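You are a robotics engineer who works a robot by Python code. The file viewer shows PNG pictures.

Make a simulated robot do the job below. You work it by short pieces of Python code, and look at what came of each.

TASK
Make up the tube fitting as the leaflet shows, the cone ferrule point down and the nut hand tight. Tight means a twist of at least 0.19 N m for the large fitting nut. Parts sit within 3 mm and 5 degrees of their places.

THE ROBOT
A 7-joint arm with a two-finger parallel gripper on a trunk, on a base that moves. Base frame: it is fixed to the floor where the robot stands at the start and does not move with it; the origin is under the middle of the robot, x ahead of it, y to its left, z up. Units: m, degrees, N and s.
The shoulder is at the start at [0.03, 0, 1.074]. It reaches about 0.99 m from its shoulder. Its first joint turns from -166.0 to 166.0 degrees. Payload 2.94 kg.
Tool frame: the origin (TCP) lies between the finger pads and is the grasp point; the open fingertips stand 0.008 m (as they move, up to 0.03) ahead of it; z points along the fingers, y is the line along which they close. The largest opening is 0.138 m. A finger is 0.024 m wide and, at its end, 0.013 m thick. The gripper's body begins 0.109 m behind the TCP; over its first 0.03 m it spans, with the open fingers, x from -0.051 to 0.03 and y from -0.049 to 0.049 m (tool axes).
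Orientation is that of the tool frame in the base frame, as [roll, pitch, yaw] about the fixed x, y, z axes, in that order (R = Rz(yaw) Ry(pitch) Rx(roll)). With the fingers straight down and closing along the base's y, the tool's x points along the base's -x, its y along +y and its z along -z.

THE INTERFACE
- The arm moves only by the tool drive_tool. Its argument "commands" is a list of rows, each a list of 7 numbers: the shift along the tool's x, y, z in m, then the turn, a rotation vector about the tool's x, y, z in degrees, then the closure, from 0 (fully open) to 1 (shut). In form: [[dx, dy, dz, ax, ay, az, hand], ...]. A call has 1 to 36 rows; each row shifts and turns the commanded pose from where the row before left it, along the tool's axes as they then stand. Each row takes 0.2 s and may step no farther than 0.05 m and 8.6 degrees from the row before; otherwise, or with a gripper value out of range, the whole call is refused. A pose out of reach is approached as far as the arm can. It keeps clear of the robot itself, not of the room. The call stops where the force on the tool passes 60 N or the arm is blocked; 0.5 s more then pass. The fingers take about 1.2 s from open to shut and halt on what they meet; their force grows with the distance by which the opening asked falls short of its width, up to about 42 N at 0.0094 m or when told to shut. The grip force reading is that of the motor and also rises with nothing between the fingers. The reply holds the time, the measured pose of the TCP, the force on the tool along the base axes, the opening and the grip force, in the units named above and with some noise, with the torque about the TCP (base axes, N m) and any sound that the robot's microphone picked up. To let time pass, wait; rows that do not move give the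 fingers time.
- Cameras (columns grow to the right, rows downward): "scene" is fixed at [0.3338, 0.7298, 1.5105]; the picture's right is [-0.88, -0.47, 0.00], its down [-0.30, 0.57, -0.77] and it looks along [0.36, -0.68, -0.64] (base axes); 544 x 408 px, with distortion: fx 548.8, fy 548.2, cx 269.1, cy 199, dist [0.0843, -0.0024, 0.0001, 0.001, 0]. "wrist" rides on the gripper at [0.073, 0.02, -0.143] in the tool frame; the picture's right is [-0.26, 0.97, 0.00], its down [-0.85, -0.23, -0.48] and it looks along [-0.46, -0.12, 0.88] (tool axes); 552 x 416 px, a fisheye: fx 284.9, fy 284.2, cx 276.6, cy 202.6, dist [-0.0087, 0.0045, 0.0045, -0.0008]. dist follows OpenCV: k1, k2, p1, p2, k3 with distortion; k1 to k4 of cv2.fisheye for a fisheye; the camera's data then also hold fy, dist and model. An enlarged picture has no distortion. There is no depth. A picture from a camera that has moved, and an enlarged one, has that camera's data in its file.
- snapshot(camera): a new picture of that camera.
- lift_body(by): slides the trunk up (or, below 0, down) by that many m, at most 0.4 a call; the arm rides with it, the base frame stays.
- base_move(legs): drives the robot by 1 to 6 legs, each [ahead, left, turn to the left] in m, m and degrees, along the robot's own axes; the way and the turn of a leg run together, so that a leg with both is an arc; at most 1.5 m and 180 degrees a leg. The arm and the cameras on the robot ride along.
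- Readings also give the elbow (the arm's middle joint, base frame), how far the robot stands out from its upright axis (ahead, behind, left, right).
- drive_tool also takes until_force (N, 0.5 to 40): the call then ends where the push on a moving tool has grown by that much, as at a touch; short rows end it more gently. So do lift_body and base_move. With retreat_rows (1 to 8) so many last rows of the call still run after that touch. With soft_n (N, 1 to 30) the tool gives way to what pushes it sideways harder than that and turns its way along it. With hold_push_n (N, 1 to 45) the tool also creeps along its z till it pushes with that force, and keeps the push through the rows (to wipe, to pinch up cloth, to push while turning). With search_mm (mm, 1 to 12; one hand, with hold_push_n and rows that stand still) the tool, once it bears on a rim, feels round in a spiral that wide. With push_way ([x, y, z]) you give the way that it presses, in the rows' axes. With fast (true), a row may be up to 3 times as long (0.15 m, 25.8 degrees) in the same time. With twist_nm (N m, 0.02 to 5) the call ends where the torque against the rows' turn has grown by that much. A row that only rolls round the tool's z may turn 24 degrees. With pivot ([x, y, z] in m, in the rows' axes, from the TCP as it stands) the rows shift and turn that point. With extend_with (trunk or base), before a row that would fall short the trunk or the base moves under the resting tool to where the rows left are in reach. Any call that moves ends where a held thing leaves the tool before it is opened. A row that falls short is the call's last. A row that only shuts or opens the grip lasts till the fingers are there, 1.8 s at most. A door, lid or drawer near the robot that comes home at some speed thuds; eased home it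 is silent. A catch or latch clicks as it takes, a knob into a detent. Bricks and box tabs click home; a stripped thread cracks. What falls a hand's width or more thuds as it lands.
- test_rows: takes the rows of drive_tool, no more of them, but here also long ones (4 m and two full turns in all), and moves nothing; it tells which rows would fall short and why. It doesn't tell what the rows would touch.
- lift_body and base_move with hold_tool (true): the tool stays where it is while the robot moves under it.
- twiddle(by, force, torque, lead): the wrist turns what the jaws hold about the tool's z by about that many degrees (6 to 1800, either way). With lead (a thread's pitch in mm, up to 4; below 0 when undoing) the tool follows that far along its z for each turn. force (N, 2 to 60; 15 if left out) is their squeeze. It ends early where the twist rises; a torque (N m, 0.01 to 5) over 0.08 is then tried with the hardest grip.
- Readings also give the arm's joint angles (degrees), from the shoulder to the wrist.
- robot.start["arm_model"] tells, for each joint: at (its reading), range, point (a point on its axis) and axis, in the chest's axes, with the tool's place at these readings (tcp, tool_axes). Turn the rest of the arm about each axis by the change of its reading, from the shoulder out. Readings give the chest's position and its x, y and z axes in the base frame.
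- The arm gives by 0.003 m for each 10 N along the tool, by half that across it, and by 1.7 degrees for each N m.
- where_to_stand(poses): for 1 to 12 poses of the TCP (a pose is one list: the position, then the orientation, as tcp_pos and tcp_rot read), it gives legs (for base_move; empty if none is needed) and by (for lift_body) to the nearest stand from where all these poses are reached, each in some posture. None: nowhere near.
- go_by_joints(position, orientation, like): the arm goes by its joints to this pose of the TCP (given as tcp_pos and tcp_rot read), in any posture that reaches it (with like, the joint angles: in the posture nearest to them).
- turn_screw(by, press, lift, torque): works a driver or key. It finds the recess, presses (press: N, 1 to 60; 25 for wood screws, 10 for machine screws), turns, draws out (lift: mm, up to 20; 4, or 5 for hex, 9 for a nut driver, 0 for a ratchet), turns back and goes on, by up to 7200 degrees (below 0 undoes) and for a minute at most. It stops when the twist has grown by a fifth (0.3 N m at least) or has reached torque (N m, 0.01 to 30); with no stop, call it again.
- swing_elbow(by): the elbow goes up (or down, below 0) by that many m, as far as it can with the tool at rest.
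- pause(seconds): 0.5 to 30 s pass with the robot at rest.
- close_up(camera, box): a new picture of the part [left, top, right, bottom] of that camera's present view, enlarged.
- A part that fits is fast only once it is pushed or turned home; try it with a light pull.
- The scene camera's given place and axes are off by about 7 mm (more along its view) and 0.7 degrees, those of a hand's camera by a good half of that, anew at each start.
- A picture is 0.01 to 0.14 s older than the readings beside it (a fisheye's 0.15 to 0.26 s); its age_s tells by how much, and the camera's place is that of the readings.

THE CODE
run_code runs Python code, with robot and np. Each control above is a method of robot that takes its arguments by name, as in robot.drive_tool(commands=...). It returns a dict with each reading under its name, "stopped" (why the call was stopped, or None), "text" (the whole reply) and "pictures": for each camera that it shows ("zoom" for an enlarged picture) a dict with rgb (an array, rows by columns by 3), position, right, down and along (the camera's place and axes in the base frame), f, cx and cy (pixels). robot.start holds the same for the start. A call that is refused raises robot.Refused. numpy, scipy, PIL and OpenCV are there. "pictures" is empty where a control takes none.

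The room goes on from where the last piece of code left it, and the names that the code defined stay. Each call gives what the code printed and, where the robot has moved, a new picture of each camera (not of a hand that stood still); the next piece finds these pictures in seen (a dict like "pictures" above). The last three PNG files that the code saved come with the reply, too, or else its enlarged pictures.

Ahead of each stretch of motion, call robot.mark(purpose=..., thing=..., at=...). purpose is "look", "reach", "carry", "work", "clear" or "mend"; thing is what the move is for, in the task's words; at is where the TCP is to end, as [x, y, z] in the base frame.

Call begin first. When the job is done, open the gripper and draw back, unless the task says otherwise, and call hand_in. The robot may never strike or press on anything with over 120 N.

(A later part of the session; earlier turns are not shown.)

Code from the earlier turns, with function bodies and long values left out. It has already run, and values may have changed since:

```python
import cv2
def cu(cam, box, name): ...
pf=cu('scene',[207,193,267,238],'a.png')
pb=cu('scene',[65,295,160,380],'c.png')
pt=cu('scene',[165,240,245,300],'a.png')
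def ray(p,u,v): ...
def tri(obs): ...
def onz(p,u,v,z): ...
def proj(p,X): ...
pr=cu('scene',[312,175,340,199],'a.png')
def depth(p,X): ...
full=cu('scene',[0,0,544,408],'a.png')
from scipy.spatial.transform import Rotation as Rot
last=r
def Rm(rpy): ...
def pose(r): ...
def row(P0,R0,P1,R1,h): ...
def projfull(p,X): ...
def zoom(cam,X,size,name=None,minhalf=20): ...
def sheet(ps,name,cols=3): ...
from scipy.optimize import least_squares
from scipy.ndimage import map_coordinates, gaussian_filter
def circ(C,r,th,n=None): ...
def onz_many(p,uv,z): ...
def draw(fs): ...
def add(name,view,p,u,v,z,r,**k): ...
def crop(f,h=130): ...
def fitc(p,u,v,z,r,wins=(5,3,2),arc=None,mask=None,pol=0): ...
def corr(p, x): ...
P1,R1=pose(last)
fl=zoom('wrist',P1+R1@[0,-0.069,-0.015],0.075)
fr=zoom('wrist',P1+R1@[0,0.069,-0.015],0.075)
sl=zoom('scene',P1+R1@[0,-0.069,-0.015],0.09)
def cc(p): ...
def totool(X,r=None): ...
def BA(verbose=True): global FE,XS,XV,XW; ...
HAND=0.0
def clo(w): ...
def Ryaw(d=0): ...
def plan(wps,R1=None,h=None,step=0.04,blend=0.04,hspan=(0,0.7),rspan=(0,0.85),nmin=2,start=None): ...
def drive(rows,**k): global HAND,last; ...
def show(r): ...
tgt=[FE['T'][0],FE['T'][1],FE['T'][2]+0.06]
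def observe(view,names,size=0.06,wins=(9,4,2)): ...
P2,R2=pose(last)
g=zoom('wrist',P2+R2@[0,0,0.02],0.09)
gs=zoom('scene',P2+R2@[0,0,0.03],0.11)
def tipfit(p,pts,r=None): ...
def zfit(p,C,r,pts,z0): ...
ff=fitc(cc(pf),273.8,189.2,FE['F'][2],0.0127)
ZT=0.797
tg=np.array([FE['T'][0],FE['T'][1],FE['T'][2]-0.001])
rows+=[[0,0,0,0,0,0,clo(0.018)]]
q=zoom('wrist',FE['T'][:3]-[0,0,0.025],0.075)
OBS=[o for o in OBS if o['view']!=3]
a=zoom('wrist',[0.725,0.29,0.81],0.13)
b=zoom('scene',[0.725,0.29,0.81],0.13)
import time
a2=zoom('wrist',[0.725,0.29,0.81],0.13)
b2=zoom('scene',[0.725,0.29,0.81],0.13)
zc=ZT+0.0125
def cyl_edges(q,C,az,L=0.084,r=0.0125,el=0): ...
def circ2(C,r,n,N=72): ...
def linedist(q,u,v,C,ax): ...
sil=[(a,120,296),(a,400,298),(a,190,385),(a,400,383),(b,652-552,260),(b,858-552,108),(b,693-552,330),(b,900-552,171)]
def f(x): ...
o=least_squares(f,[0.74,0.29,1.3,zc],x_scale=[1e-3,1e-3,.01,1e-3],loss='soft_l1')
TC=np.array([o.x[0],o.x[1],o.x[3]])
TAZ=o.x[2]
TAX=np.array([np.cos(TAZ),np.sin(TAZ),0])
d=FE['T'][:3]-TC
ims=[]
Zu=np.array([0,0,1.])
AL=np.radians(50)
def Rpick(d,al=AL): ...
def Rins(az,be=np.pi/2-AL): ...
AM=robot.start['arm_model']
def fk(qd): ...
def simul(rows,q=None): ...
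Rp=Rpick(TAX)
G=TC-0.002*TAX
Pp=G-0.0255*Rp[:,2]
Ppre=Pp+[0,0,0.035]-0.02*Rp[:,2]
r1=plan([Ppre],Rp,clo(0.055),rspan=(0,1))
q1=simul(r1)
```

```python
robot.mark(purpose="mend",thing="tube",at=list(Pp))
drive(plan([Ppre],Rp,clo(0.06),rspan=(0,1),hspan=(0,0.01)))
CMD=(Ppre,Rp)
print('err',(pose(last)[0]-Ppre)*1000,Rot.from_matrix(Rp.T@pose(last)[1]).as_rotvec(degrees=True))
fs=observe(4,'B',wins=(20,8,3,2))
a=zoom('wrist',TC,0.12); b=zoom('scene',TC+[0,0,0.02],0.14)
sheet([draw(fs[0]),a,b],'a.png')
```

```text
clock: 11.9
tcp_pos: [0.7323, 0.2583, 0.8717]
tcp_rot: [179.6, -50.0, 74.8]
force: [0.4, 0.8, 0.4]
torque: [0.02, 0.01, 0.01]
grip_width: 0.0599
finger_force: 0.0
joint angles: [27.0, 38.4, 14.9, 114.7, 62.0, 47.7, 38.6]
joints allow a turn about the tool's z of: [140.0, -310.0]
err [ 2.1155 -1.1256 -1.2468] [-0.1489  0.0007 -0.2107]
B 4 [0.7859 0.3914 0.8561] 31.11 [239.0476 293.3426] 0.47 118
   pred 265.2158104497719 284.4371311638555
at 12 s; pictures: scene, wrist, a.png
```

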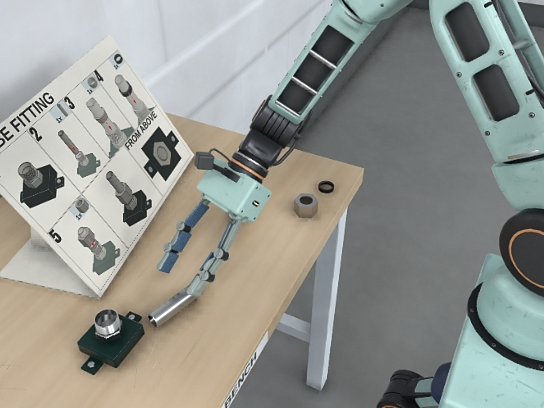

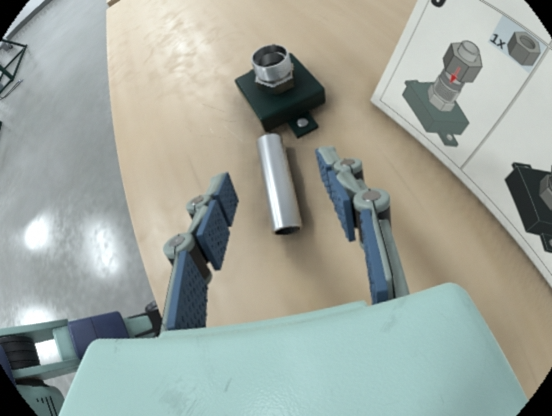

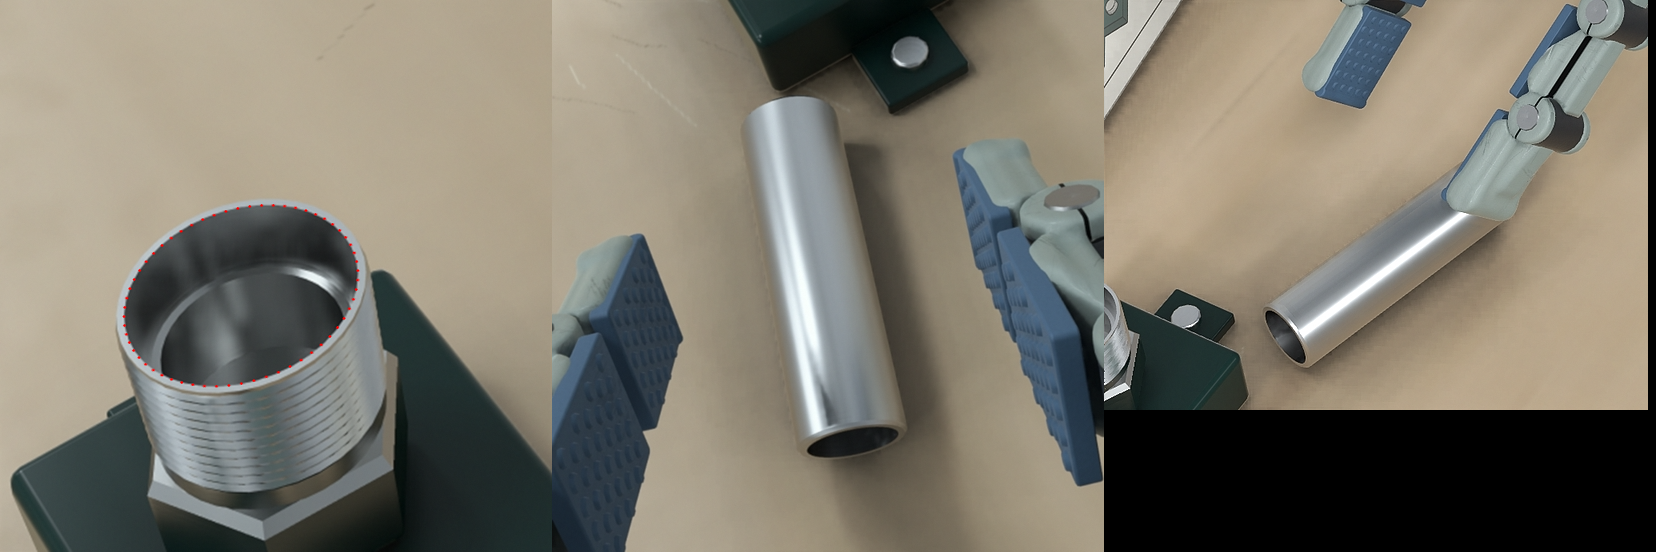

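```python
P4,R4=pose(last)
TG={1:(P1,R1,0.1381),2:(P2,R2,0.0549),4:(P4,R4,0.0599)}
TIPS=[(fl,348,110,1,-1,1),(fl,402,213,-1,-1,1),(fr,158,172,1,1,1),(fr,166,283,-1,1,1),(sl,318,353,1,-1,1),(sl,211,329,-1,-1,1),
 (g,116,235,1,-1,2),(g,157,343,-1,-1,2),(g,408,158,1,1,2),(g,434,275,-1,1,2),(gs,917-552,177,1,-1,2),(gs,839-552,149,-1,-1,2),
 (a,641-552,234,1,-1,4),(a,683-552,340,-1,-1,4),(a,953-552,155,1,1,4),(a,977-552,272,-1,1,4),(b,1318-1104,96,1,1,4),(b,1364-1104,109,-1,1,4)]
def BA(verbose=True):
    global XS,XW,FE,XV,EXT
    names=sorted({o['name'] for o in OBS}); views=sorted({o['view'] for o in OBS if o['view']!='s'}); gr=sorted(TG)
    x0=[0.]*12
    for n in names:
        o=[o for o in OBS if o['name']==n][-1]; x0+=list(o['C'])+[o['r']]
    nv=len(x0); x0+=[0.]*6*len(views); ng=len(x0); x0+=[0.02]*len(gr)+[0.0117,0.0007]
    def res(x):
        out=[]
        for o in OBS:
            i=12+4*names.index(o['name']); C=x[i:i+3]
            if o['view']=='s': q=corr(o['p'],x[:6])
            else:
                j=nv+6*views.index(o['view']); q=corr(o['p'],x[6:12]+x[j:j+6])
            out+=list((proj(q,C)-o['uv'])/0.6)+[(x[i+3]*q['f']/depth(q,C)-o['rpx'])/0.35]
        out+=list(x[:3]/0.006)+list(x[3:6]/np.radians(0.7))+list(x[6:9]/0.004)+list(x[9:12]/np.radians(0.45))
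        for k in range(len(views)):
            j=nv+6*k; out+=list(x[j:j+3]/0.0003)+list(x[j+3:j+6]/np.radians(0.08))
        for p,u,v,sx,sy,gi in TIPS:
            Pg,Rg_,w=TG[gi]; sc=p['cam']=='scene'
            out+=list((proj(corr(p,x[:6] if sc else x[6:12]),Pg+Rg_@[sx*x[-2],sy*(w/2-x[-1]),x[ng+gr.index(gi)]])-[u-.5,v-.5])/2.0)
        out+=[(x[-2]-0.0117)/0.0003,(x[-1]-0.0005)/0.0006]
        return np.array(out)
    o=least_squares(res,x0,x_scale=1e-3); x=o.x; cov=np.linalg.inv(o.jac.T@o.jac); sd=np.sqrt(np.diag(cov))
    XS,XW=x[:6],x[6:12]; FE={n:x[12+4*i:16+4*i] for i,n in enumerate(names)}; XV={v:x[nv+6*k:nv+6*k+6] for k,v in enumerate(views)}
    if verbose:
        print('cost',2*o.cost,'dof',len(o.fun)-len(x),'ext',x[ng:]*1000)
        print('scene',XS[:3]*1000,np.degrees(XS[3:]),sd[:3]*1000);print('wrist',XW[:3]*1000,np.degrees(XW[3:]),sd[6:9]*1000,np.degrees(sd[9:12]))
        for i,n in enumerate(names): print(n,FE[n][:3],round(FE[n][3]*2000,2),sd[12+4*i:15+4*i]*1000)
        for k,v in enumerate(views): j=nv+6*k; print('view',v,x[j:j+3]*1000,np.degrees(x[j+3:j+6]))
        for k,ob in enumerate(OBS):
            if abs(o.fun[3*k:3*k+3]).max()>2: print('res',ob['name'],ob['view'],o.fun[3*k:3*k+3])
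        print('tips',np.round(o.fun[-2-2*len(TIPS):-2],1))
BA()
print('table',zfit(pr,FE['R'],FE['R'][3],[(280,304.5)],0.796),zfit(pt,FE['T'],0.0125,[(288,374)],0.796),zfit(pf,FE['F'],ff['r'],[(280,191)],0.796))
sil=[(a,741-552,135),(a,797-552,440),(a,837-552,115),(a,905-552,420),(b,1272-1104,301),(b,1440-1104,180),(b,1312-1104,365),(b,1470-1104,245)]
def f(x):
    C=np.array([x[0],x[1],x[3]]);ax=np.array([np.cos(x[2]),np.sin(x[2]),0])
    out=[(linedist(cc(p),u-.5,v-.5,C,ax)-0.0125)*3000 for p,u,v in sil]
    out+=list(proj(cc(b),C+x[4]*ax)-[1286-1104,336.5])+list(proj(cc(a),C-x[4]*ax)-[852.5-552,440.5])
    return out
o=least_squares(f,[0.74,0.29,1.3,zc,0.042],x_scale=[1e-3,1e-3,.01,1e-3,1e-3],loss='soft_l1'); print(o.x,np.degrees(o.x[2]),o.fun)
for i in range(4):
    s=robot.snapshot(camera='wrist'); print(s['pictures']['wrist']['position'],s['pictures']['wrist']['along'],s.get('tcp_pos'),s.get('tcp_rot'))
```

```text
cost 54.52894675706218 dof 70 ext [10.3667 29.4332 29.7111 12.0042 -0.1428]
scene [-3.6699 -3.3829  1.9841] [0.1086 0.243  0.1471] [2.1289 2.458  1.1558]
wrist [-2.0186 -0.2995 -5.9315] [-0.6126  0.6538  0.2114] [0.3248 0.601  0.8487] [0.131  0.0865 0.094 ]
B [0.7864 0.3879 0.8582] 31.23 [0.3957 0.4597 0.7507]
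F [0.7616 0.0543 0.8097] 32.39 [0.5711 0.3931 1.0287]
N [ 0.6538 -0.0276  0.8252] 25.81 [0.6385 0.3865 1.1373]
R [ 0.6463 -0.1122  0.8051] 32.32 [0.8181 0.4352 1.3244]
T [0.715  0.2327 0.8825] 20.59 [0.2924 0.3185 0.7852]
view 0 [-0.1191  0.229  -0.019 ] [-0.1356 -0.0334  0.0721]
view 1 [ 0.3084 -0.0516  0.2294] [ 0.0289  0.0245 -0.1395]
view 2 [-0.1092  0.0296 -0.4177] [0.0551 0.0415 0.0757]
view 4 [0.1765 0.1077 0.0914] [-0.0452  0.0505  0.0275]
tips [ 0.5  0.   1.   0.3 -0.7  0.5 -0.1  0.1 -1.3 -0.2 -0.2 -0.2 -0.3 -1.3
 -0.2  0.1  0.8 -0.8  0.6  0.1 -0.9 -0.4  0.9 -0.5 -0.2  0.5 -0.9  0.8
 -0.8 -0.3 -0.8 -1.3  1.3  0.3 -0.1 -0. ]
table 0.7971396149605288 0.7989261890451276 0.7977548113162127
[0.7392 0.2952 1.3014 0.8106 0.0413] 74.56464992800097 [-0.3195 -0.97   -0.5718 -0.8363 -0.6478 -1.4634 -0.9831 -2.1096 -0.0018
 -0.0024  0.0423 -0.0085]
[0.7345 0.1933 1.0184] [-0.0139  0.3961 -0.9181] None None
[0.7345 0.1933 1.0184] [-0.0139  0.3961 -0.9181] None None
[0.7345 0.1933 1.0184] [-0.0139  0.3961 -0.9181] None None
[0.7345 0.1933 1.0184] [-0.0139  0.3961 -0.9181] None None
at 12 s; pictures: none, as the robot has not moved
```

```python
ZT=0.798; TC=np.array([0.7392,0.2952,0.8106])
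P3,R3=np.array([0.7154,0.2335,0.8818]),Rm([179.9,-0.2,-179.9])
def comp(C,A,B):
    return C[0]+C[1]@A[1].T@(np.array(B[0])-A[0]), C[1]@A[1].T@B[1]
CMD=(np.array(tgt),Ryaw(0)); CMD=comp(CMD,(P2,R2),(tg,Ryaw(0))); CMD=comp(CMD,(P3,R3),(Ppre,Rp))
def err():
    P,R=pose(last); print('meas-cmd mm',(P-CMD[0])*1000,'deg',Rot.from_matrix(R@CMD[1].T).as_rotvec(degrees=True))
err()
def drive(rows,**k):
    global last,HAND,CMD
    r=robot.drive_tool(commands=[[float(a) for a in x] for x in rows],**k); last=r; HAND=rows[-1][6]; show(r)
    P,R=CMD
    for x in rows: P=P+R@np.array(x[:3]); R=R@Rot.from_rotvec(x[3:6],degrees=True).as_matrix()
    CMD=(P,R); err()
    if r['stopped'] or 'hold_push_n' in k or 'soft_n' in k: CMD=pose(r); print('stopped:',r['stopped'])
    return r
G=TC-0.001*TAX; G[2]=ZT+0.0125; Pp=G-0.0295*Rp[:,2]
robot.mark(purpose="mend",thing="tube",at=list(Pp))
drive(plan([Pp],Rp,step=0.015,start=CMD))
a=zoom('wrist',TC,0.11); b=zoom('scene',TC+[0,0,0.01],0.12)
sheet([a,b],'a.png')
```

```text
meas-cmd mm [ 0.5265 -0.047  -0.5373] deg [-0.0684  0.0524 -0.0786]
clock: 13.4
tcp_pos: [0.7332, 0.2738, 0.8289]
tcp_rot: [179.7, -50.0, 74.9]
force: [0.1, -0.8, 0.5]
torque: [-0.02, -0.03, -0.06]
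grip_width: 0.0599
finger_force: 0.1
joint angles: [26.4, 44.6, 16.3, 114.1, 65.4, 43.4, 33.1]
joints allow a turn about the tool's z of: [140.0, -310.0]
meas-cmd mm [ 0.3174  1.337  -0.5622] deg [-0.0509 -0.186   0.198 ]
at 13 s; pictures: scene, wrist, a.png
```

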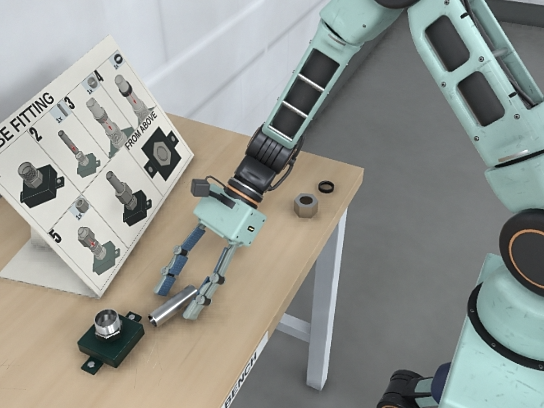

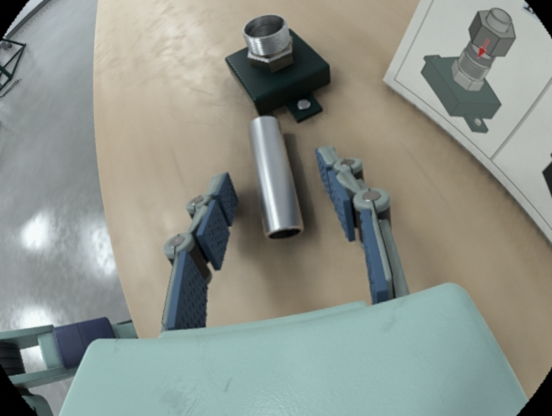

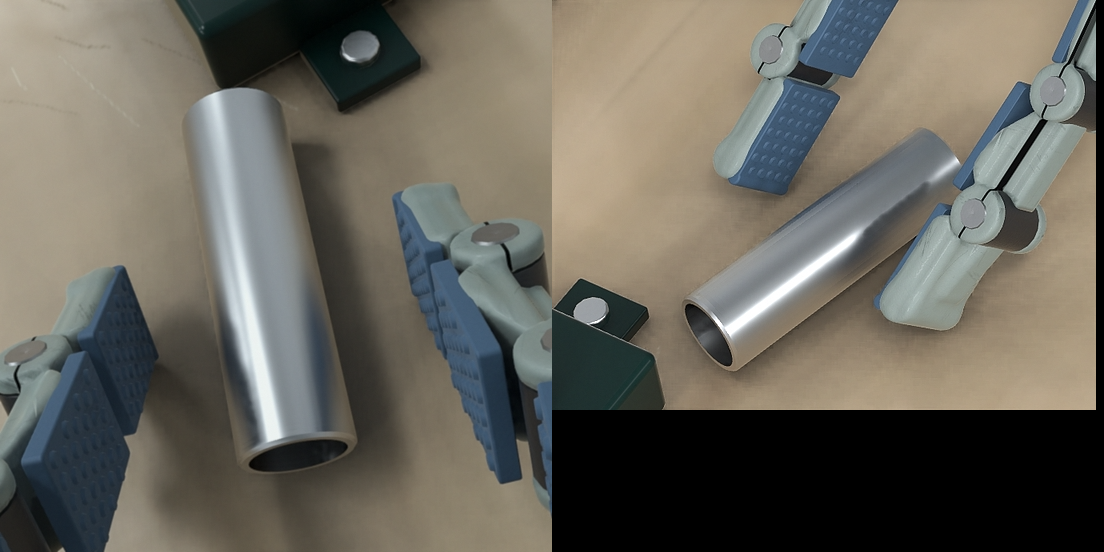

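```python
fs=observe(5,'B',wins=(12,4,2))
drive([[0,0,0,0,0,0,clo(0.015)],[0,0,0,0,0,0,clo(0.015)]])
a=zoom('wrist',TC,0.11); b=zoom('scene',TC+[0,0,0.01],0.12)
sheet([a,b,draw(fs[0])],'a.png')
```

```text
B 5 [0.7841 0.3857 0.8582] 29.49 [271.4705 265.404 ] 0.77 26
   pred 278.2912814323538 259.0008096928186
clock: 14.5
tcp_pos: [0.7331, 0.2739, 0.8289]
tcp_rot: [-179.9, -49.7, 74.5]
force: [0.8, -1.0, -1.2]
mean force: [-0.13, 0.17, -0.14]
torque: [0.03, -0.02, -0.03]
grip_width: 0.0242
finger_force: 37.4
joint angles: [26.0, 44.4, 16.0, 114.0, 65.0, 43.4, 34.0]
joints allow a turn about the tool's z of: [140.0, -310.0]
meas-cmd mm [ 0.2174  1.437  -0.5622] deg [-0.2718  0.1424  0.1042]
at 15 s; pictures: scene, wrist, a.png
```

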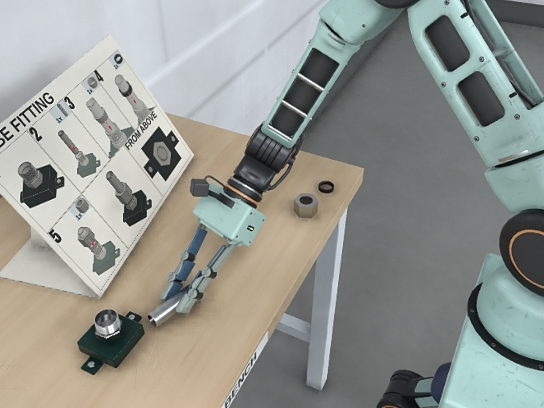

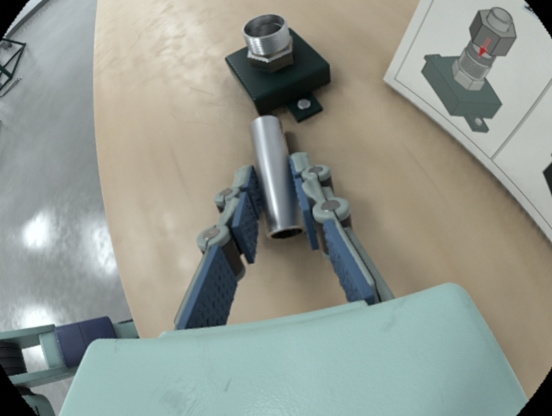

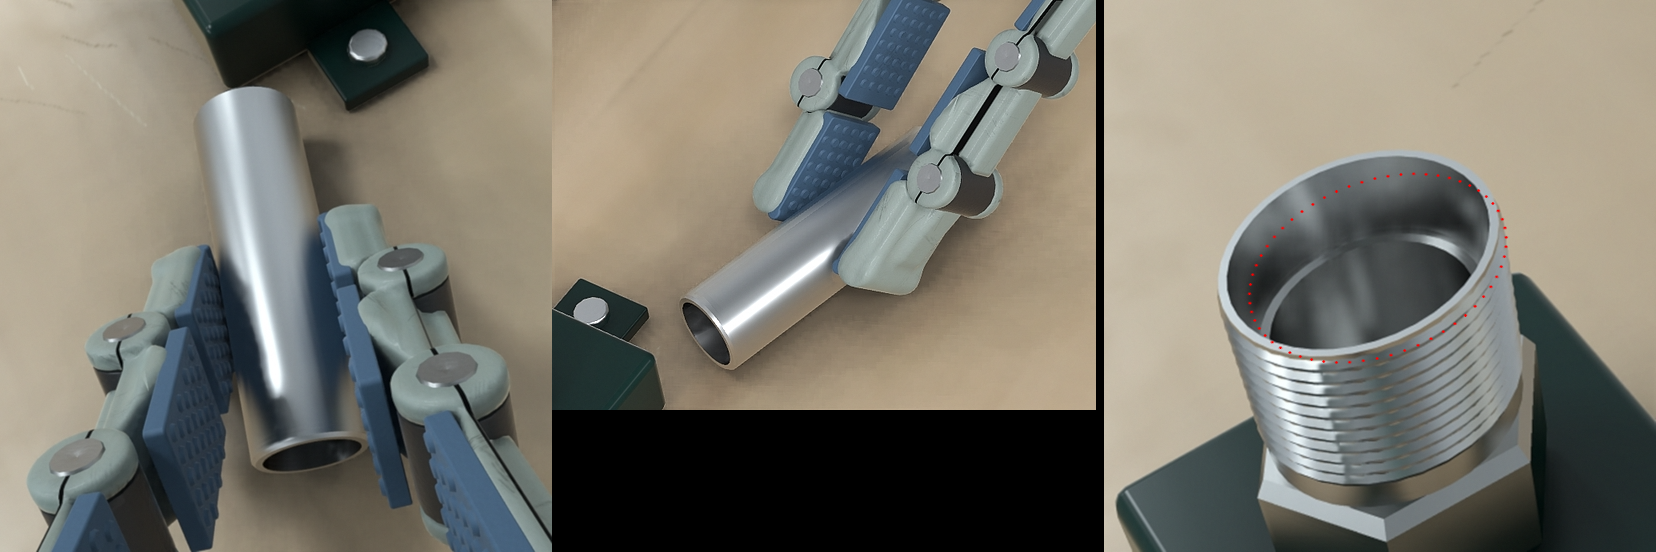

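```python
OBS=[o for o in OBS if o['view']!=5]
fs=observe(5,'B',wins=(24,10,4,2))
BA()
# thread pitch
p=cc(fs[0]['p']); Bc=FE['B'][:3]; hdir=p['position']-Bc; a0=np.arctan2(hdir[1],hdir[0])
zs=np.arange(-0.016,-0.001,0.00002); im=p['rgb'].astype(float).mean(2)
for da in (-0.3,0,0.3):
    X=Bc+np.stack([0*zs+0.0172*np.cos(a0+da),0*zs+0.0172*np.sin(a0+da),zs],1); uv=proj(p,X); s=map_coordinates(im,[uv[:,1],uv[:,0]],order=1); s-=gaussian_filter(s,60)
    ps=np.arange(0.001,0.0025,0.00001); print(ps[np.argmax([abs((s*np.exp(2j*np.pi*zs/k)).sum()) for k in ps])])
sheet([draw(fs[0])],'a.png')
```

```text
B 5 [0.7847 0.3881 0.8582] 30.61 [267.8612 251.0907] 0.72 89
   pred 278.9484384355165 258.56866989706236
cost 60.44466830405251 dof 73 ext [10.1341 29.1889 29.4837 12.0133 -0.1935]
scene [-3.386  -4.239   2.1502] [0.0706 0.2294 0.1418] [2.0738 2.4191 1.0997]
wrist [-2.0968 -0.1528 -6.3428] [-0.6033  0.6806  0.2137] [0.3185 0.5592 0.7547] [0.1275 0.0843 0.0938]
B [0.786 0.388 0.859] 31.23 [0.3482 0.4511 0.6164]
F [0.7614 0.0545 0.8102] 32.38 [0.5346 0.376  0.9625]
N [ 0.6537 -0.0274  0.8257] 25.8 [0.6028 0.3732 1.0672]
R [ 0.6463 -0.112   0.8054] 32.32 [0.7815 0.4227 1.2624]
T [0.7147 0.2328 0.8832] 20.57 [0.2522 0.308  0.6781]
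view 0 [-0.1124  0.2306 -0.0121] [-0.133  -0.0318  0.0704]
view 1 [ 0.3187 -0.0623  0.2502] [ 0.0348  0.0303 -0.1475]
view 2 [-0.1066 -0.0096 -0.5424] [0.0653 0.0534 0.0704]
view 4 [-0.0426 -0.0048  0.0141] [-0.0009 -0.012  -0.0068]
view 5 [0.3225 0.0829 0.1518] [-0.0436  0.0747  0.0515]
tips [ 0.5  0.   1.   0.3 -0.8  0.6 -0.2  0.1 -1.3 -0.3 -0.2 -0.3 -0.4 -1.2
 -0.3  0.1  0.9 -0.7  0.6  0.1 -1.  -0.3  0.8 -0.4 -0.3  0.6 -1.   0.8
 -0.8 -0.3 -0.8 -1.3  1.3  0.4 -0.1  0. ]
0.0015000000000000013
0.0014900000000000013
0.0014900000000000013
at 15 s; pictures: a.png
```

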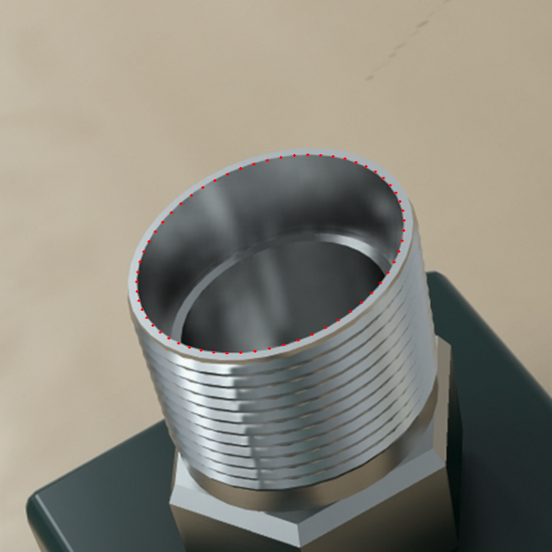

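```python
P,R=pose(last); TC=np.array([0.7392,0.2952,0.8112])
tc=R.T@(TC-P); ta=R.T@TAX; print(tc,ta); tc[1]=0; ta[1]=0; ta/=np.linalg.norm(ta)
be=np.arctan2(ta[0],ta[2]); Ri=Rins(225,be); print(np.degrees(be),Ri@ta)
Pi=FE['B'][:3]+[0,0,0.008+0.0417]-Ri@tc
STILL=lambda n=2:[[0,0,0,0,0,0,HAND] for _ in range(n)]
rows=plan([CMD[0]+[0,0,0.13],Pi+[0,0,0.035],Pi],Ri,start=CMD,rspan=(0.08,0.97),blend=0.06)
print(len(rows)); q=simul(rows); print(q[-1],abs(np.diff(q,axis=0)).max(0))
Pk,Rk=CMD; mins=[]
for x in rows:
    Pk=Pk+Rk@np.array(x[:3]); Rk=Rk@Rot.from_rotvec(x[3:6],degrees=True).as_matrix()
    e=Pk+Rk@(tc+0.042*ta); mins.append([e[2],np.linalg.norm(e[:2]-FE['B'][:2]),(Pk+Rk@[0.073,0.02,-0.143])[2]])
mins=np.array(mins); print(mins[::3])
tr=robot.test_rows(commands=rows[:36])['text']; print(tr)
okc=all((m[1]>0.06) or (m[0]>0.866) for m in mins)
if okc and 'every row' in tr and len(rows)<=36:
    robot.mark(purpose="carry",thing="tube",at=list(Pi-[0,0,0.028]))
    drive((rows+STILL(2))[:36])
    a=zoom('wrist',FE['B'][:3]+[0,0,0.04],0.12); b=zoom('scene',FE['B'][:3]+[0,0,0.04],0.11)
    sheet([a,b],'a.png')
```

```text
[0.0008 0.0002 0.0283] [0.6468 0.0018 0.7627]
40.30007442833109 [ 0.  0. -1.]
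34
[ 25.781   29.3688  44.8474 120.0842  24.6774   4.7042 -60.2297] [1.8287 1.8776 2.3301 0.956  2.1988 2.8335 4.8919]
[[0.8127 0.0645 0.9779]
 [0.8214 0.0645 0.9867]
 [0.8377 0.0659 1.0062]
 [0.8567 0.072  1.0343]
 [0.8775 0.0806 1.061 ]
 [0.8974 0.0819 1.0803]
 [0.9071 0.0674 1.082 ]
 [0.9041 0.0447 1.0655]
 [0.8985 0.0213 1.0449]
 [0.8866 0.0056 1.02  ]
 [0.8721 0.     0.9981]
 [0.8667 0.     0.9927]]
every row is in reach
clock: 21.8
tcp_pos: [0.7732, 0.3774, 0.9308]
tcp_rot: [180.0, 40.3, -135.0]
force: [0.2, 0.2, -1.5]
mean force: [0.26, -0.41, -0.64]
torque: [-0.04, -0.01, -0.01]
grip_width: 0.0242
finger_force: 37.9
joint angles: [26.8, 29.6, 45.9, 120.5, 25.3, 4.3, -61.0]
joints allow a turn about the tool's z of: [280.0, -210.0]
meas-cmd mm [-0.2837  1.9327 -0.0572] deg [-0.0001  0.0001  0.    ]
at 22 s; pictures: scene, wrist, a.png
```

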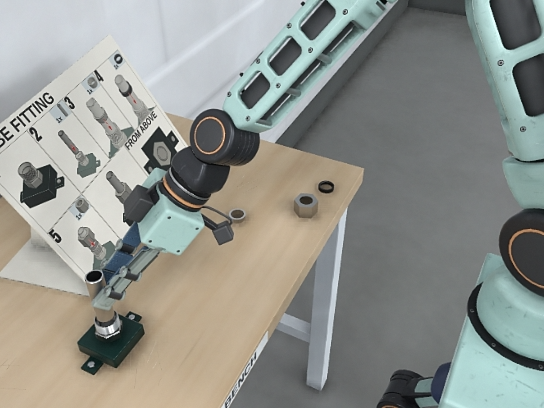

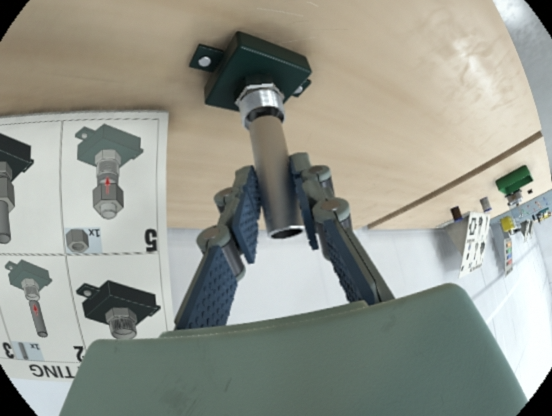

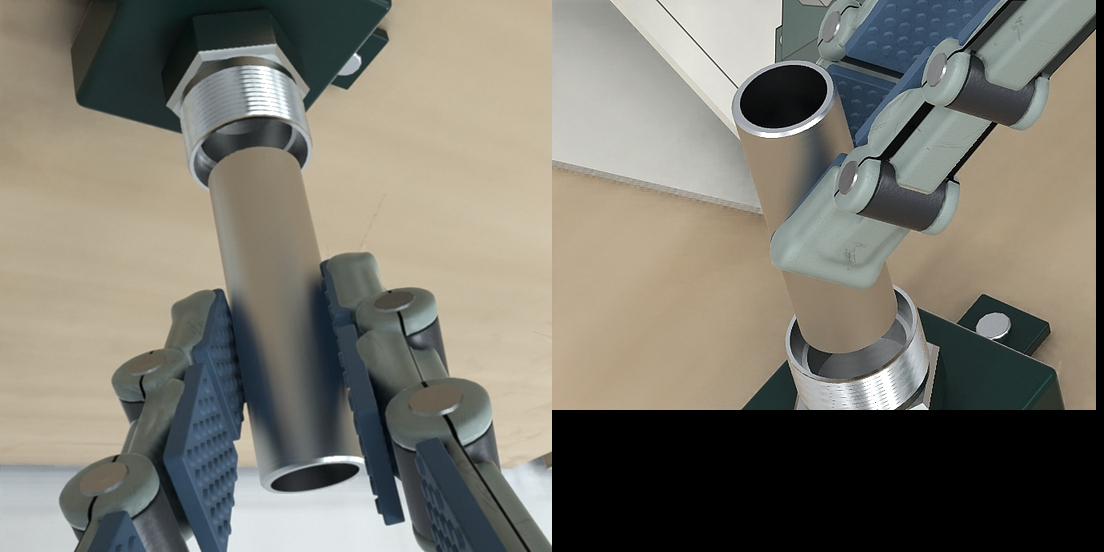

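```python
def edges(p,q,n,w,pol=0):
    if '_g' not in p: p['_g']=gaussian_filter(p['rgb'].astype(float),(0.8,0.8,0))
    s=np.arange(-w,w+.01,0.2); pts=q[:,None,:]+s[None,:,None]*n[:,None,:]
    pr_=np.stack([map_coordinates(p['_g'][...,c],[pts[...,1],pts[...,0]],order=3,mode='nearest') for c in range(3)],-1)
    G=np.gradient(pr_,axis=1); g=np.linalg.norm(G,axis=2) if np.all(np.array(pol)==0) else (G*np.array(pol)).sum(2)/1.7
    k=g.argmax(1); ok=(k>0)&(k<len(s)-1)&(g.max(1)>0.4)
    return pts[np.arange(len(k)),k],ok
def arc(p,C,r,a0,a1,n=Zu,step=3):
    # angles relative to the direction toward the camera
    n=np.array(n)/np.linalg.norm(n); e1=p['position']-C; e1=e1-n*(e1@n); e1/=np.linalg.norm(e1); e2=np.cross(n,e1)
    th=np.radians(np.arange(a0,a1,step)); D=np.cos(th)[:,None]*e1+np.sin(th)[:,None]*e2
    return C+r*D,np.cross(n,D),D
def side(p,C,r,n,s0,s1,sg,N=25):
    n=np.array(n)/np.linalg.norm(n); e1=p['position']-C; e1=e1-n*(e1@n); d=np.linalg.norm(e1); e1/=d; e2=np.cross(n,e1)
    a=np.arccos(r/d); D=np.cos(a)*e1+sg*np.sin(a)*e2; s=np.linspace(s0,s1,N)
    return C+r*D+s[:,None]*n,np.tile(n,(N,1)),np.tile(D,(N,1))
def mfit(model,x0,wins=(8,4,2),prior=None):
    x=np.array(x0,float)
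    for w in wins:
        D=[]
        for p,(X,Tn,O),pol in model(x):
            q=proj(p,X); t=proj(p,X+1e-4*Tn)-q; n=np.stack([t[:,1],-t[:,0]],1); n/=np.linalg.norm(n,axis=1)[:,None]
            n*=np.sign(((proj(p,X+1e-4*O)-q)*n).sum(1))[:,None]; E,ok=edges(p,q,n,w,pol); D.append((E,n,ok))
        def f(x): return np.concatenate([((proj(p,X[0])-E)*n).sum(1)[ok] for (p,X,pol),(E,n,ok) in zip(model(x),D)]+([prior(x)] if prior else []))
        o=least_squares(f,x,loss='cauchy',f_scale=max(0.5,w/4),x_scale=1e-3); x=o.x
    print('  fit med',round(float(np.median(abs(o.fun))),2),'inl',int((abs(o.fun)<1).sum()),'/',sum(len(d[2]) for d in D))
    return x
def overlay(items,ps):
    out=[]
    for p in ps:
        im=p['rgb'].copy()
        for q,X,pol in items:
            if q['rgb'] is p['rgb']:
                for w in proj(q,X[0])[::2]: cv2.circle(im,(int(round(w[0]*16)),int(round(w[1]*16))),10,(255,0,0),-1,cv2.LINE_AA,4)
        out.append(im)
    return out
A,Bq=cc(a),cc(b); Bc=FE['B'][:3]; rB=FE['B'][3]
def shifted(q,x): q=dict(q); q['position']=q['position']+x[0]*q['right']+x[1]*q['down']; return q
def mA(x): q=shifted(A,x); return [(q,arc(q,Bc,rB,-110,110),1)]
def mB(x): q=shifted(Bq,x); return [(q,arc(q,Bc,rB,-110,110),1)]
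xa=mfit(mA,[0,0],(6,3,2)); xb=mfit(mB,[0,0],(4,2)); print(xa*1000,xb*1000)
A2,B2=shifted(A,xa),shifted(Bq,xb)
P,R=pose(last); c0=P+R@(tc+0.0417*ta)
def mT(x):
    C=x[:3]; n=np.array([x[3]*10,x[4]*10,1.]); n/=np.linalg.norm(n); top=C+x[5]*n
    return [(A2,side(A2,C,0.0125,n,0.002,0.03,1),0),(A2,side(A2,C,0.0125,n,0.002,0.03,-1),0),(A2,arc(A2,C+0.0008*n,0.0125,-70,70,n),0),(A2,arc(A2,top,0.0103,0,360,n,6),1),
            (B2,side(B2,C,0.0125,n,0.002,0.012,1,12),0),(B2,side(B2,C,0.0125,n,0.002,0.012,-1,12),0),(B2,arc(B2,C+0.0008*n,0.0125,-80,80,n),0),(B2,arc(B2,top,0.0103,0,360,n),1)]
x=mfit(mT,list(c0)+[0,0,0.0835],(9,5,3,2)); print('pred',c0,'fit',x[:3],'off',(x[:3]-Bc)*1000,'tilt',np.degrees(x[3:5]*10),'L',x[5])
sheet([cv2.resize(i,None,fx=1.6,fy=1.6,interpolation=cv2.INTER_CUBIC) for i in overlay(mT(x)+mA(xa)+mB(xb),[a,b])],'a.png')
```

```text
fit med 0.61 inl 42 / 74
  fit med 0.17 inl 50 / 74
[-0.0846  0.5258] [-0.0388 -0.2242]
  fit med 0.2 inl 279 / 355
pred [0.7857 0.3899 0.8669] fit [0.7858 0.3877 0.8655] off [-0.2483 -0.2511  6.4829] tilt [-0.0015 -0.1207] L 0.08344184124851178
at 22 s; pictures: a.png
```

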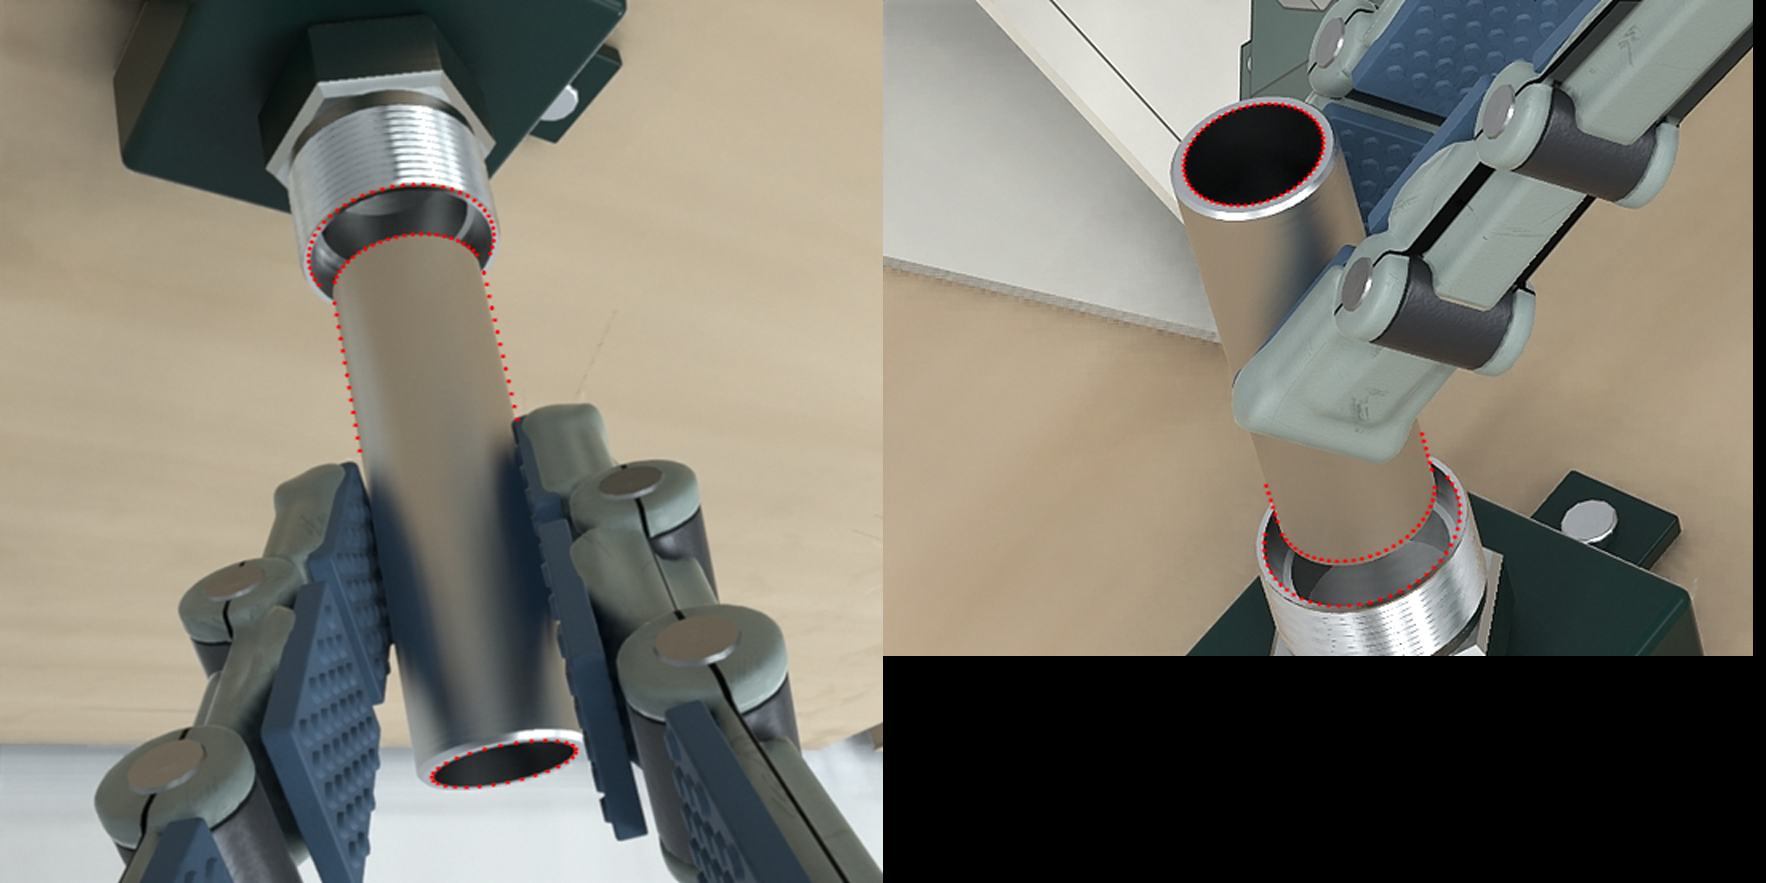

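```python
Pa=pose(last)[0]; xT0=x.copy()
def wrows(ds,h=None):
    return [list(CMD[1].T@np.array(d,float))+[0,0,0,HAND if h is None else h] for d in ds]
robot.mark(purpose="carry",thing="tube",at=list(Pa-[0,0,0.027]))
drive(wrows([[0.00025,0.00025,-0.003],[0,0,-0.004],[0,0,-0.003]]+[[0,0,-0.002]]*7+[[0,0,-0.0012]]*5),until_force=6)
print('moved',(pose(last)[0]-Pa)*1000)
a=zoom('wrist',FE['B'][:3]+[0,0,0.025],0.11); b=zoom('scene',FE['B'][:3]+[0,0,0.025],0.1)
sheet([a,b],'a.png')
```

```text
clock: 25.3
tcp_pos: [0.7735, 0.3771, 0.9045]
tcp_rot: [179.9, 40.3, -135.0]
force: [0.7, -0.6, 0.1]
torque: [0.03, -0.02, -0.01]
grip_width: 0.0242
finger_force: 37.7
joint angles: [26.6, 33.8, 45.8, 121.0, 23.8, 0.4, -62.0]
joints allow a turn about the tool's z of: [360.0, -290.0]
stopped in row 15: the force on the tool changed by as much as was asked; the commanded pose now lies on the row's line, as far along as the tool got
meas-cmd mm [-0.2337  1.3827  3.6428] deg [0.0539 0.054  0.0647]
stopped: stopped in row 15: the force on the tool changed by as much as was asked; the commanded pose now lies on the row's line, as far along as the tool got
moved [  0.3  -0.3 -26.3]
at 25 s; pictures: scene, wrist, a.png
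```

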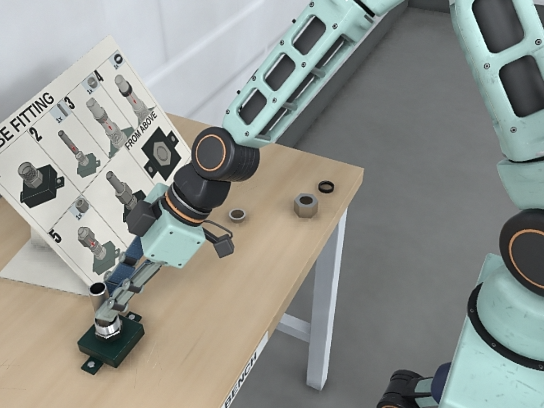

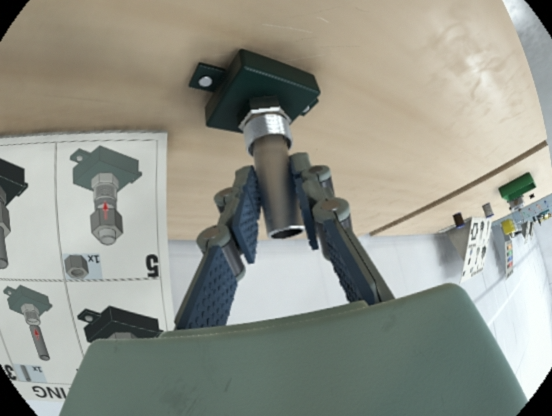

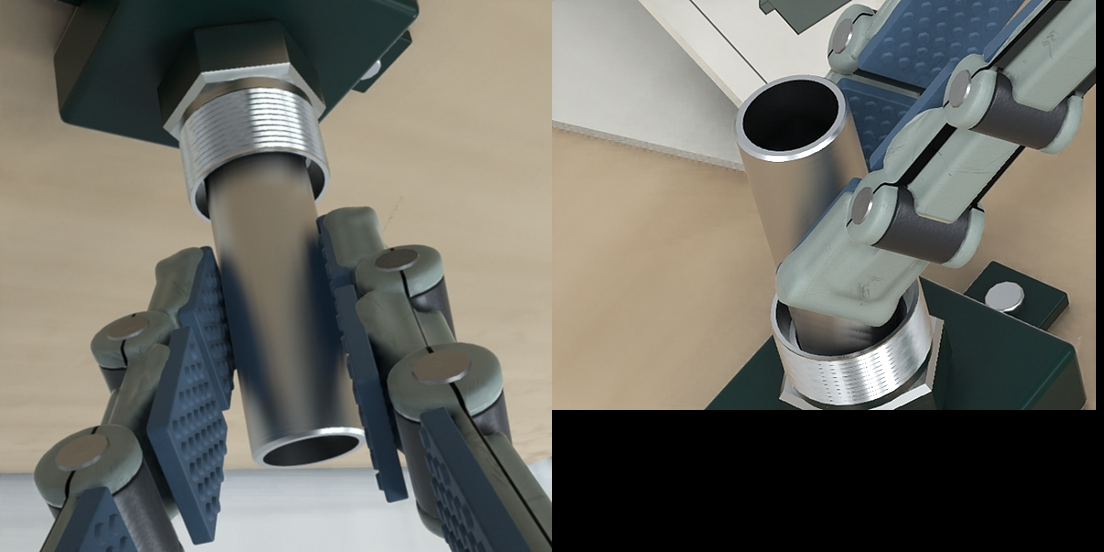

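```python
Fp=FE['F'][:3].copy(); pre=np.array([Fp[0],Fp[1],0.862])
back=CMD[0]-0.05*CMD[1][:,2]+[0,0,0.02]
HAND_old=HAND; HAND=clo(0.06)
rows=plan([back,pre+[0,0.01,0.07],pre],Ryaw(0),start=CMD,rspan=(0.06,0.8),blend=0.05,step=0.04)
q=simul(rows); print(len(rows),q[-1],abs(np.diff(q,axis=0)).max(0))
tr=robot.test_rows(commands=rows)['text']; print(tr)
if 'every row' in tr:
    robot.mark(purpose="clear",thing="tube",at=list(CMD[0]))
    drive(STILL(1))
    robot.mark(purpose="reach",thing="cone ferrule",at=[Fp[0],Fp[1],0.833])
    drive(rows+STILL(2))
    fs=observe(6,'FNR',wins=(16,8,4,2)); BA()
    b=zoom('scene',FE['B'][:3]+[0,0,0.03],0.09)
    sheet([draw(f) for f in fs]+[b],'a.png',2)
```

```text
16 [ 12.2036  36.4798  -0.7707  95.7223   0.6253  47.7913 -13.17  ] [5.2013 6.2799 8.8028 5.1709 5.3251 6.8048 8.1098]
every row is in reach
clock: 26.1
tcp_pos: [0.7725, 0.376, 0.9046]
tcp_rot: [179.9, 40.3, -135.0]
force: [0.0, -0.1, 1.0]
mean force: [0.03, 0.06, 0.07]
torque: [-0.05, 0.02, -0.01]
grip_width: 0.0603
finger_force: 0.1
joint angles: [26.8, 33.8, 46.0, 121.2, 23.7, 0.3, -62.0]
joints allow a turn about the tool's z of: [360.0, -290.0]
meas-cmd mm [-1.  -1.1  0.1] deg [0. 0. 0.]
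clock: 29.8
tcp_pos: [0.7596, 0.0538, 0.8634]
tcp_rot: [-179.9, 0.1, 179.8]
force: [0.6, 0.4, -1.0]
mean force: [0.05, 0.24, -0.01]
torque: [-0.03, 0.0, 0.0]
grip_width: 0.0603
finger_force: 0.1
joint angles: [13.1, 36.3, 0.3, 96.0, -0.3, 47.6, -12.5]
joints allow a turn about the tool's z of: [230.0, -200.0]
meas-cmd mm [-1.8103 -0.7438  1.4   ] deg [-0.1002 -0.0998 -0.2001]
F 6 [0.7592 0.0553 0.8102] 31.3 [275.6253 262.6263] 0.23 116
   pred 269.25763555436777 271.0103364830918
N 6 [ 0.6549 -0.0244  0.8257] 25.19 [349.4442 325.3805] 0.18 118
   pred 345.4019396192182 331.0083049773833
R 6 [ 0.6469 -0.1083  0.8054] 31.87 [343.6587 306.6972] 0.3 120
   pred 340.12945306979157 311.1496438644307
cost 65.63855437907533 dof 82 ext [10.469  29.5158 29.7956 11.9995 -0.1423]
scene [-3.7115 -6.2848  2.0106] [-0.0839  0.2511  0.1376] [1.6431 1.8963 1.0744]
wrist [-2.2649  0.0197 -5.8801] [-0.5093  0.7177  0.2696] [0.2824 0.4512 0.6982] [0.1006 0.075  0.0801]
B [0.786  0.3882 0.8588] 31.23 [0.3385 0.3784 0.5907]
F [0.7611 0.0549 0.8095] 32.37 [0.3848 0.2887 0.811 ]
N [ 0.6534 -0.027   0.825 ] 25.81 [0.4309 0.3043 0.8864]
R [ 0.6459 -0.1115  0.8046] 32.37 [0.5548 0.3549 1.0205]
T [0.7146 0.2331 0.8829] 20.57 [0.2366 0.2563 0.6334]
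view 0 [-0.0552  0.2194  0.0049] [-0.1222 -0.0207  0.0782]
view 1 [ 0.356  -0.0644  0.3194] [ 0.0346  0.032  -0.136 ]
view 2 [ 0.0039 -0.033  -0.6911] [0.0797 0.0739 0.0852]
view 4 [-0.1011  0.0146  0.0172] [-0.0069 -0.0286 -0.0163]
view 5 [0.2664 0.0789 0.1462] [-0.0418  0.0618  0.0425]
view 6 [-0.2564  0.2174  0.0808] [-0.061  -0.0461  0.0046]
tips [ 0.6  0.1  1.   0.4 -0.8  0.3 -0.1 -0.2 -1.3 -0.3 -0.2 -0.4 -0.3 -1.2
 -0.2  0.1  0.8 -0.8  0.6 -0.  -1.  -0.4  0.8 -0.5 -0.2  0.6 -0.8  0.8
 -0.9 -0.4 -0.8 -1.4  1.2  0.3 -0.3 -0.2]
at 30 s; pictures: scene, wrist, a.png
```

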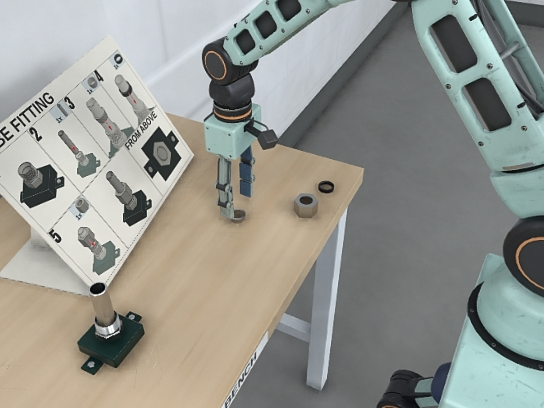

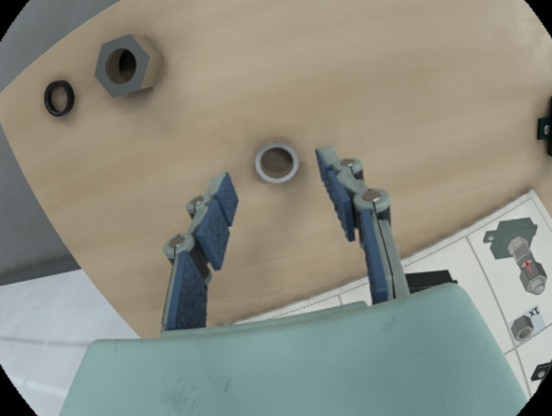

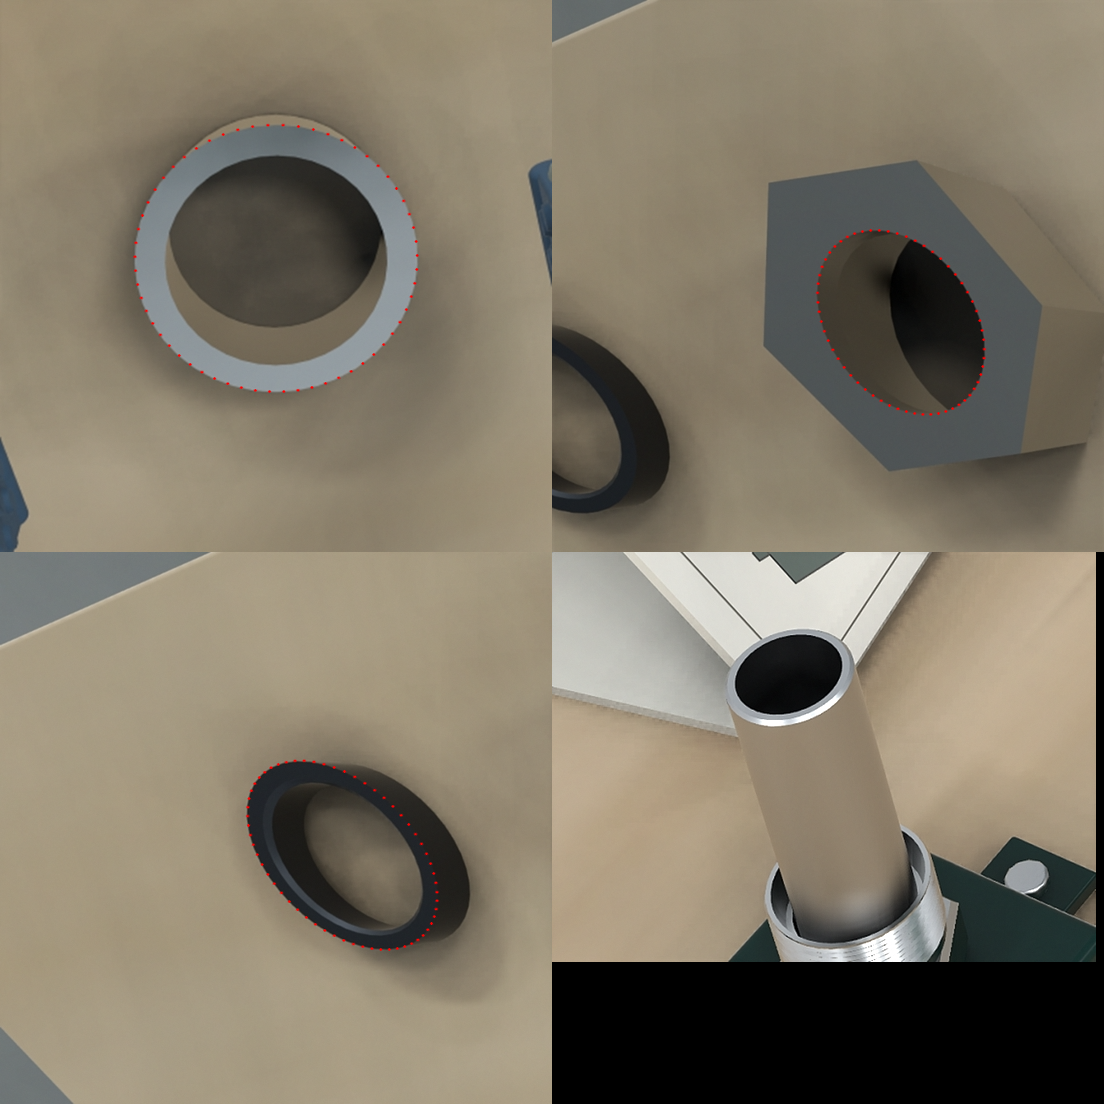

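```python
btube=b
CMD=(CMD[0]+[-0.0014,-0.0009,0.0007],CMD[1])
Fp=FE['F'][:3].copy(); tg=np.array([Fp[0],Fp[1],Fp[2]-0.0063+0.0295])
robot.mark(purpose="reach",thing="cone ferrule",at=list(tg))
drive(plan([tg],Ryaw(0),clo(0.05),step=0.012,start=CMD,hspan=(0,0.01))+STILL(1))
p=zoom('wrist',Fp,0.06); u,v=proj(cc(p),Fp); f0=fitc(cc(p),u,v,Fp[2],FE['F'][3],wins=(16,8,4,2)); t0=totool(f0['C']); print(f0['C'],f0['r']*2000,f0['med'],f0['n'],t0*1000)
ims=[draw(f0)]
if f0['n']>90 and abs(t0[0])<0.003 and abs(t0[1])<0.003 and 0.021<t0[2]<0.025:
    drive([[0,0,0,0,0,0,clo(0.0275)]]*2)
    p=zoom('wrist',Fp,0.06); u,v=proj(cc(p),Fp); f1=fitc(cc(p),u,v,Fp[2],0.0128,wins=(16,8,4,2),pol=1); print(f1['C'],f1['r']*2000,f1['med'],f1['n'],totool(f1['C'])*1000)
    ims+=[draw(f1),zoom('scene',Fp,0.07)]
sheet(ims,'a.png')
```

```text
clock: 31.1
tcp_pos: [0.7609, 0.055, 0.8321]
tcp_rot: [-179.9, 0.0, 179.8]
force: [0.3, -0.8, 0.2]
torque: [-0.03, 0.0, 0.0]
grip_width: 0.0603
finger_force: 0.1
joint angles: [12.9, 39.4, 0.3, 96.3, -0.3, 44.2, -12.4]
joints allow a turn about the tool's z of: [230.0, -200.0]
meas-cmd mm [-0.2172  0.0674 -0.5912] deg [-0.1     0.0002 -0.2   ]
[0.7588 0.0546 0.8095] 32.412595556038944 0.12884075568495973 116 [ 2.1281 -0.3217 22.6094]
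clock: 32.1
tcp_pos: [0.7609, 0.055, 0.8319]
tcp_rot: [-179.9, 0.0, 179.8]
force: [0.5, 1.3, -0.4]
mean force: [-0.03, 0.06, -0.15]
torque: [0.01, 0.01, -0.06]
grip_width: 0.0316
finger_force: 15.7
joint angles: [12.9, 39.4, 0.3, 96.3, -0.3, 44.2, -12.4]
joints allow a turn about the tool's z of: [230.0, -200.0]
meas-cmd mm [-0.2172  0.0674 -0.7912] deg [-0.1     0.0002 -0.2   ]
[0.7588 0.0545 0.8095] 25.461403382557965 0.09071728107921641 105 [ 2.0556 -0.5053 22.4097]
at 32 s; pictures: scene, wrist, a.png
```

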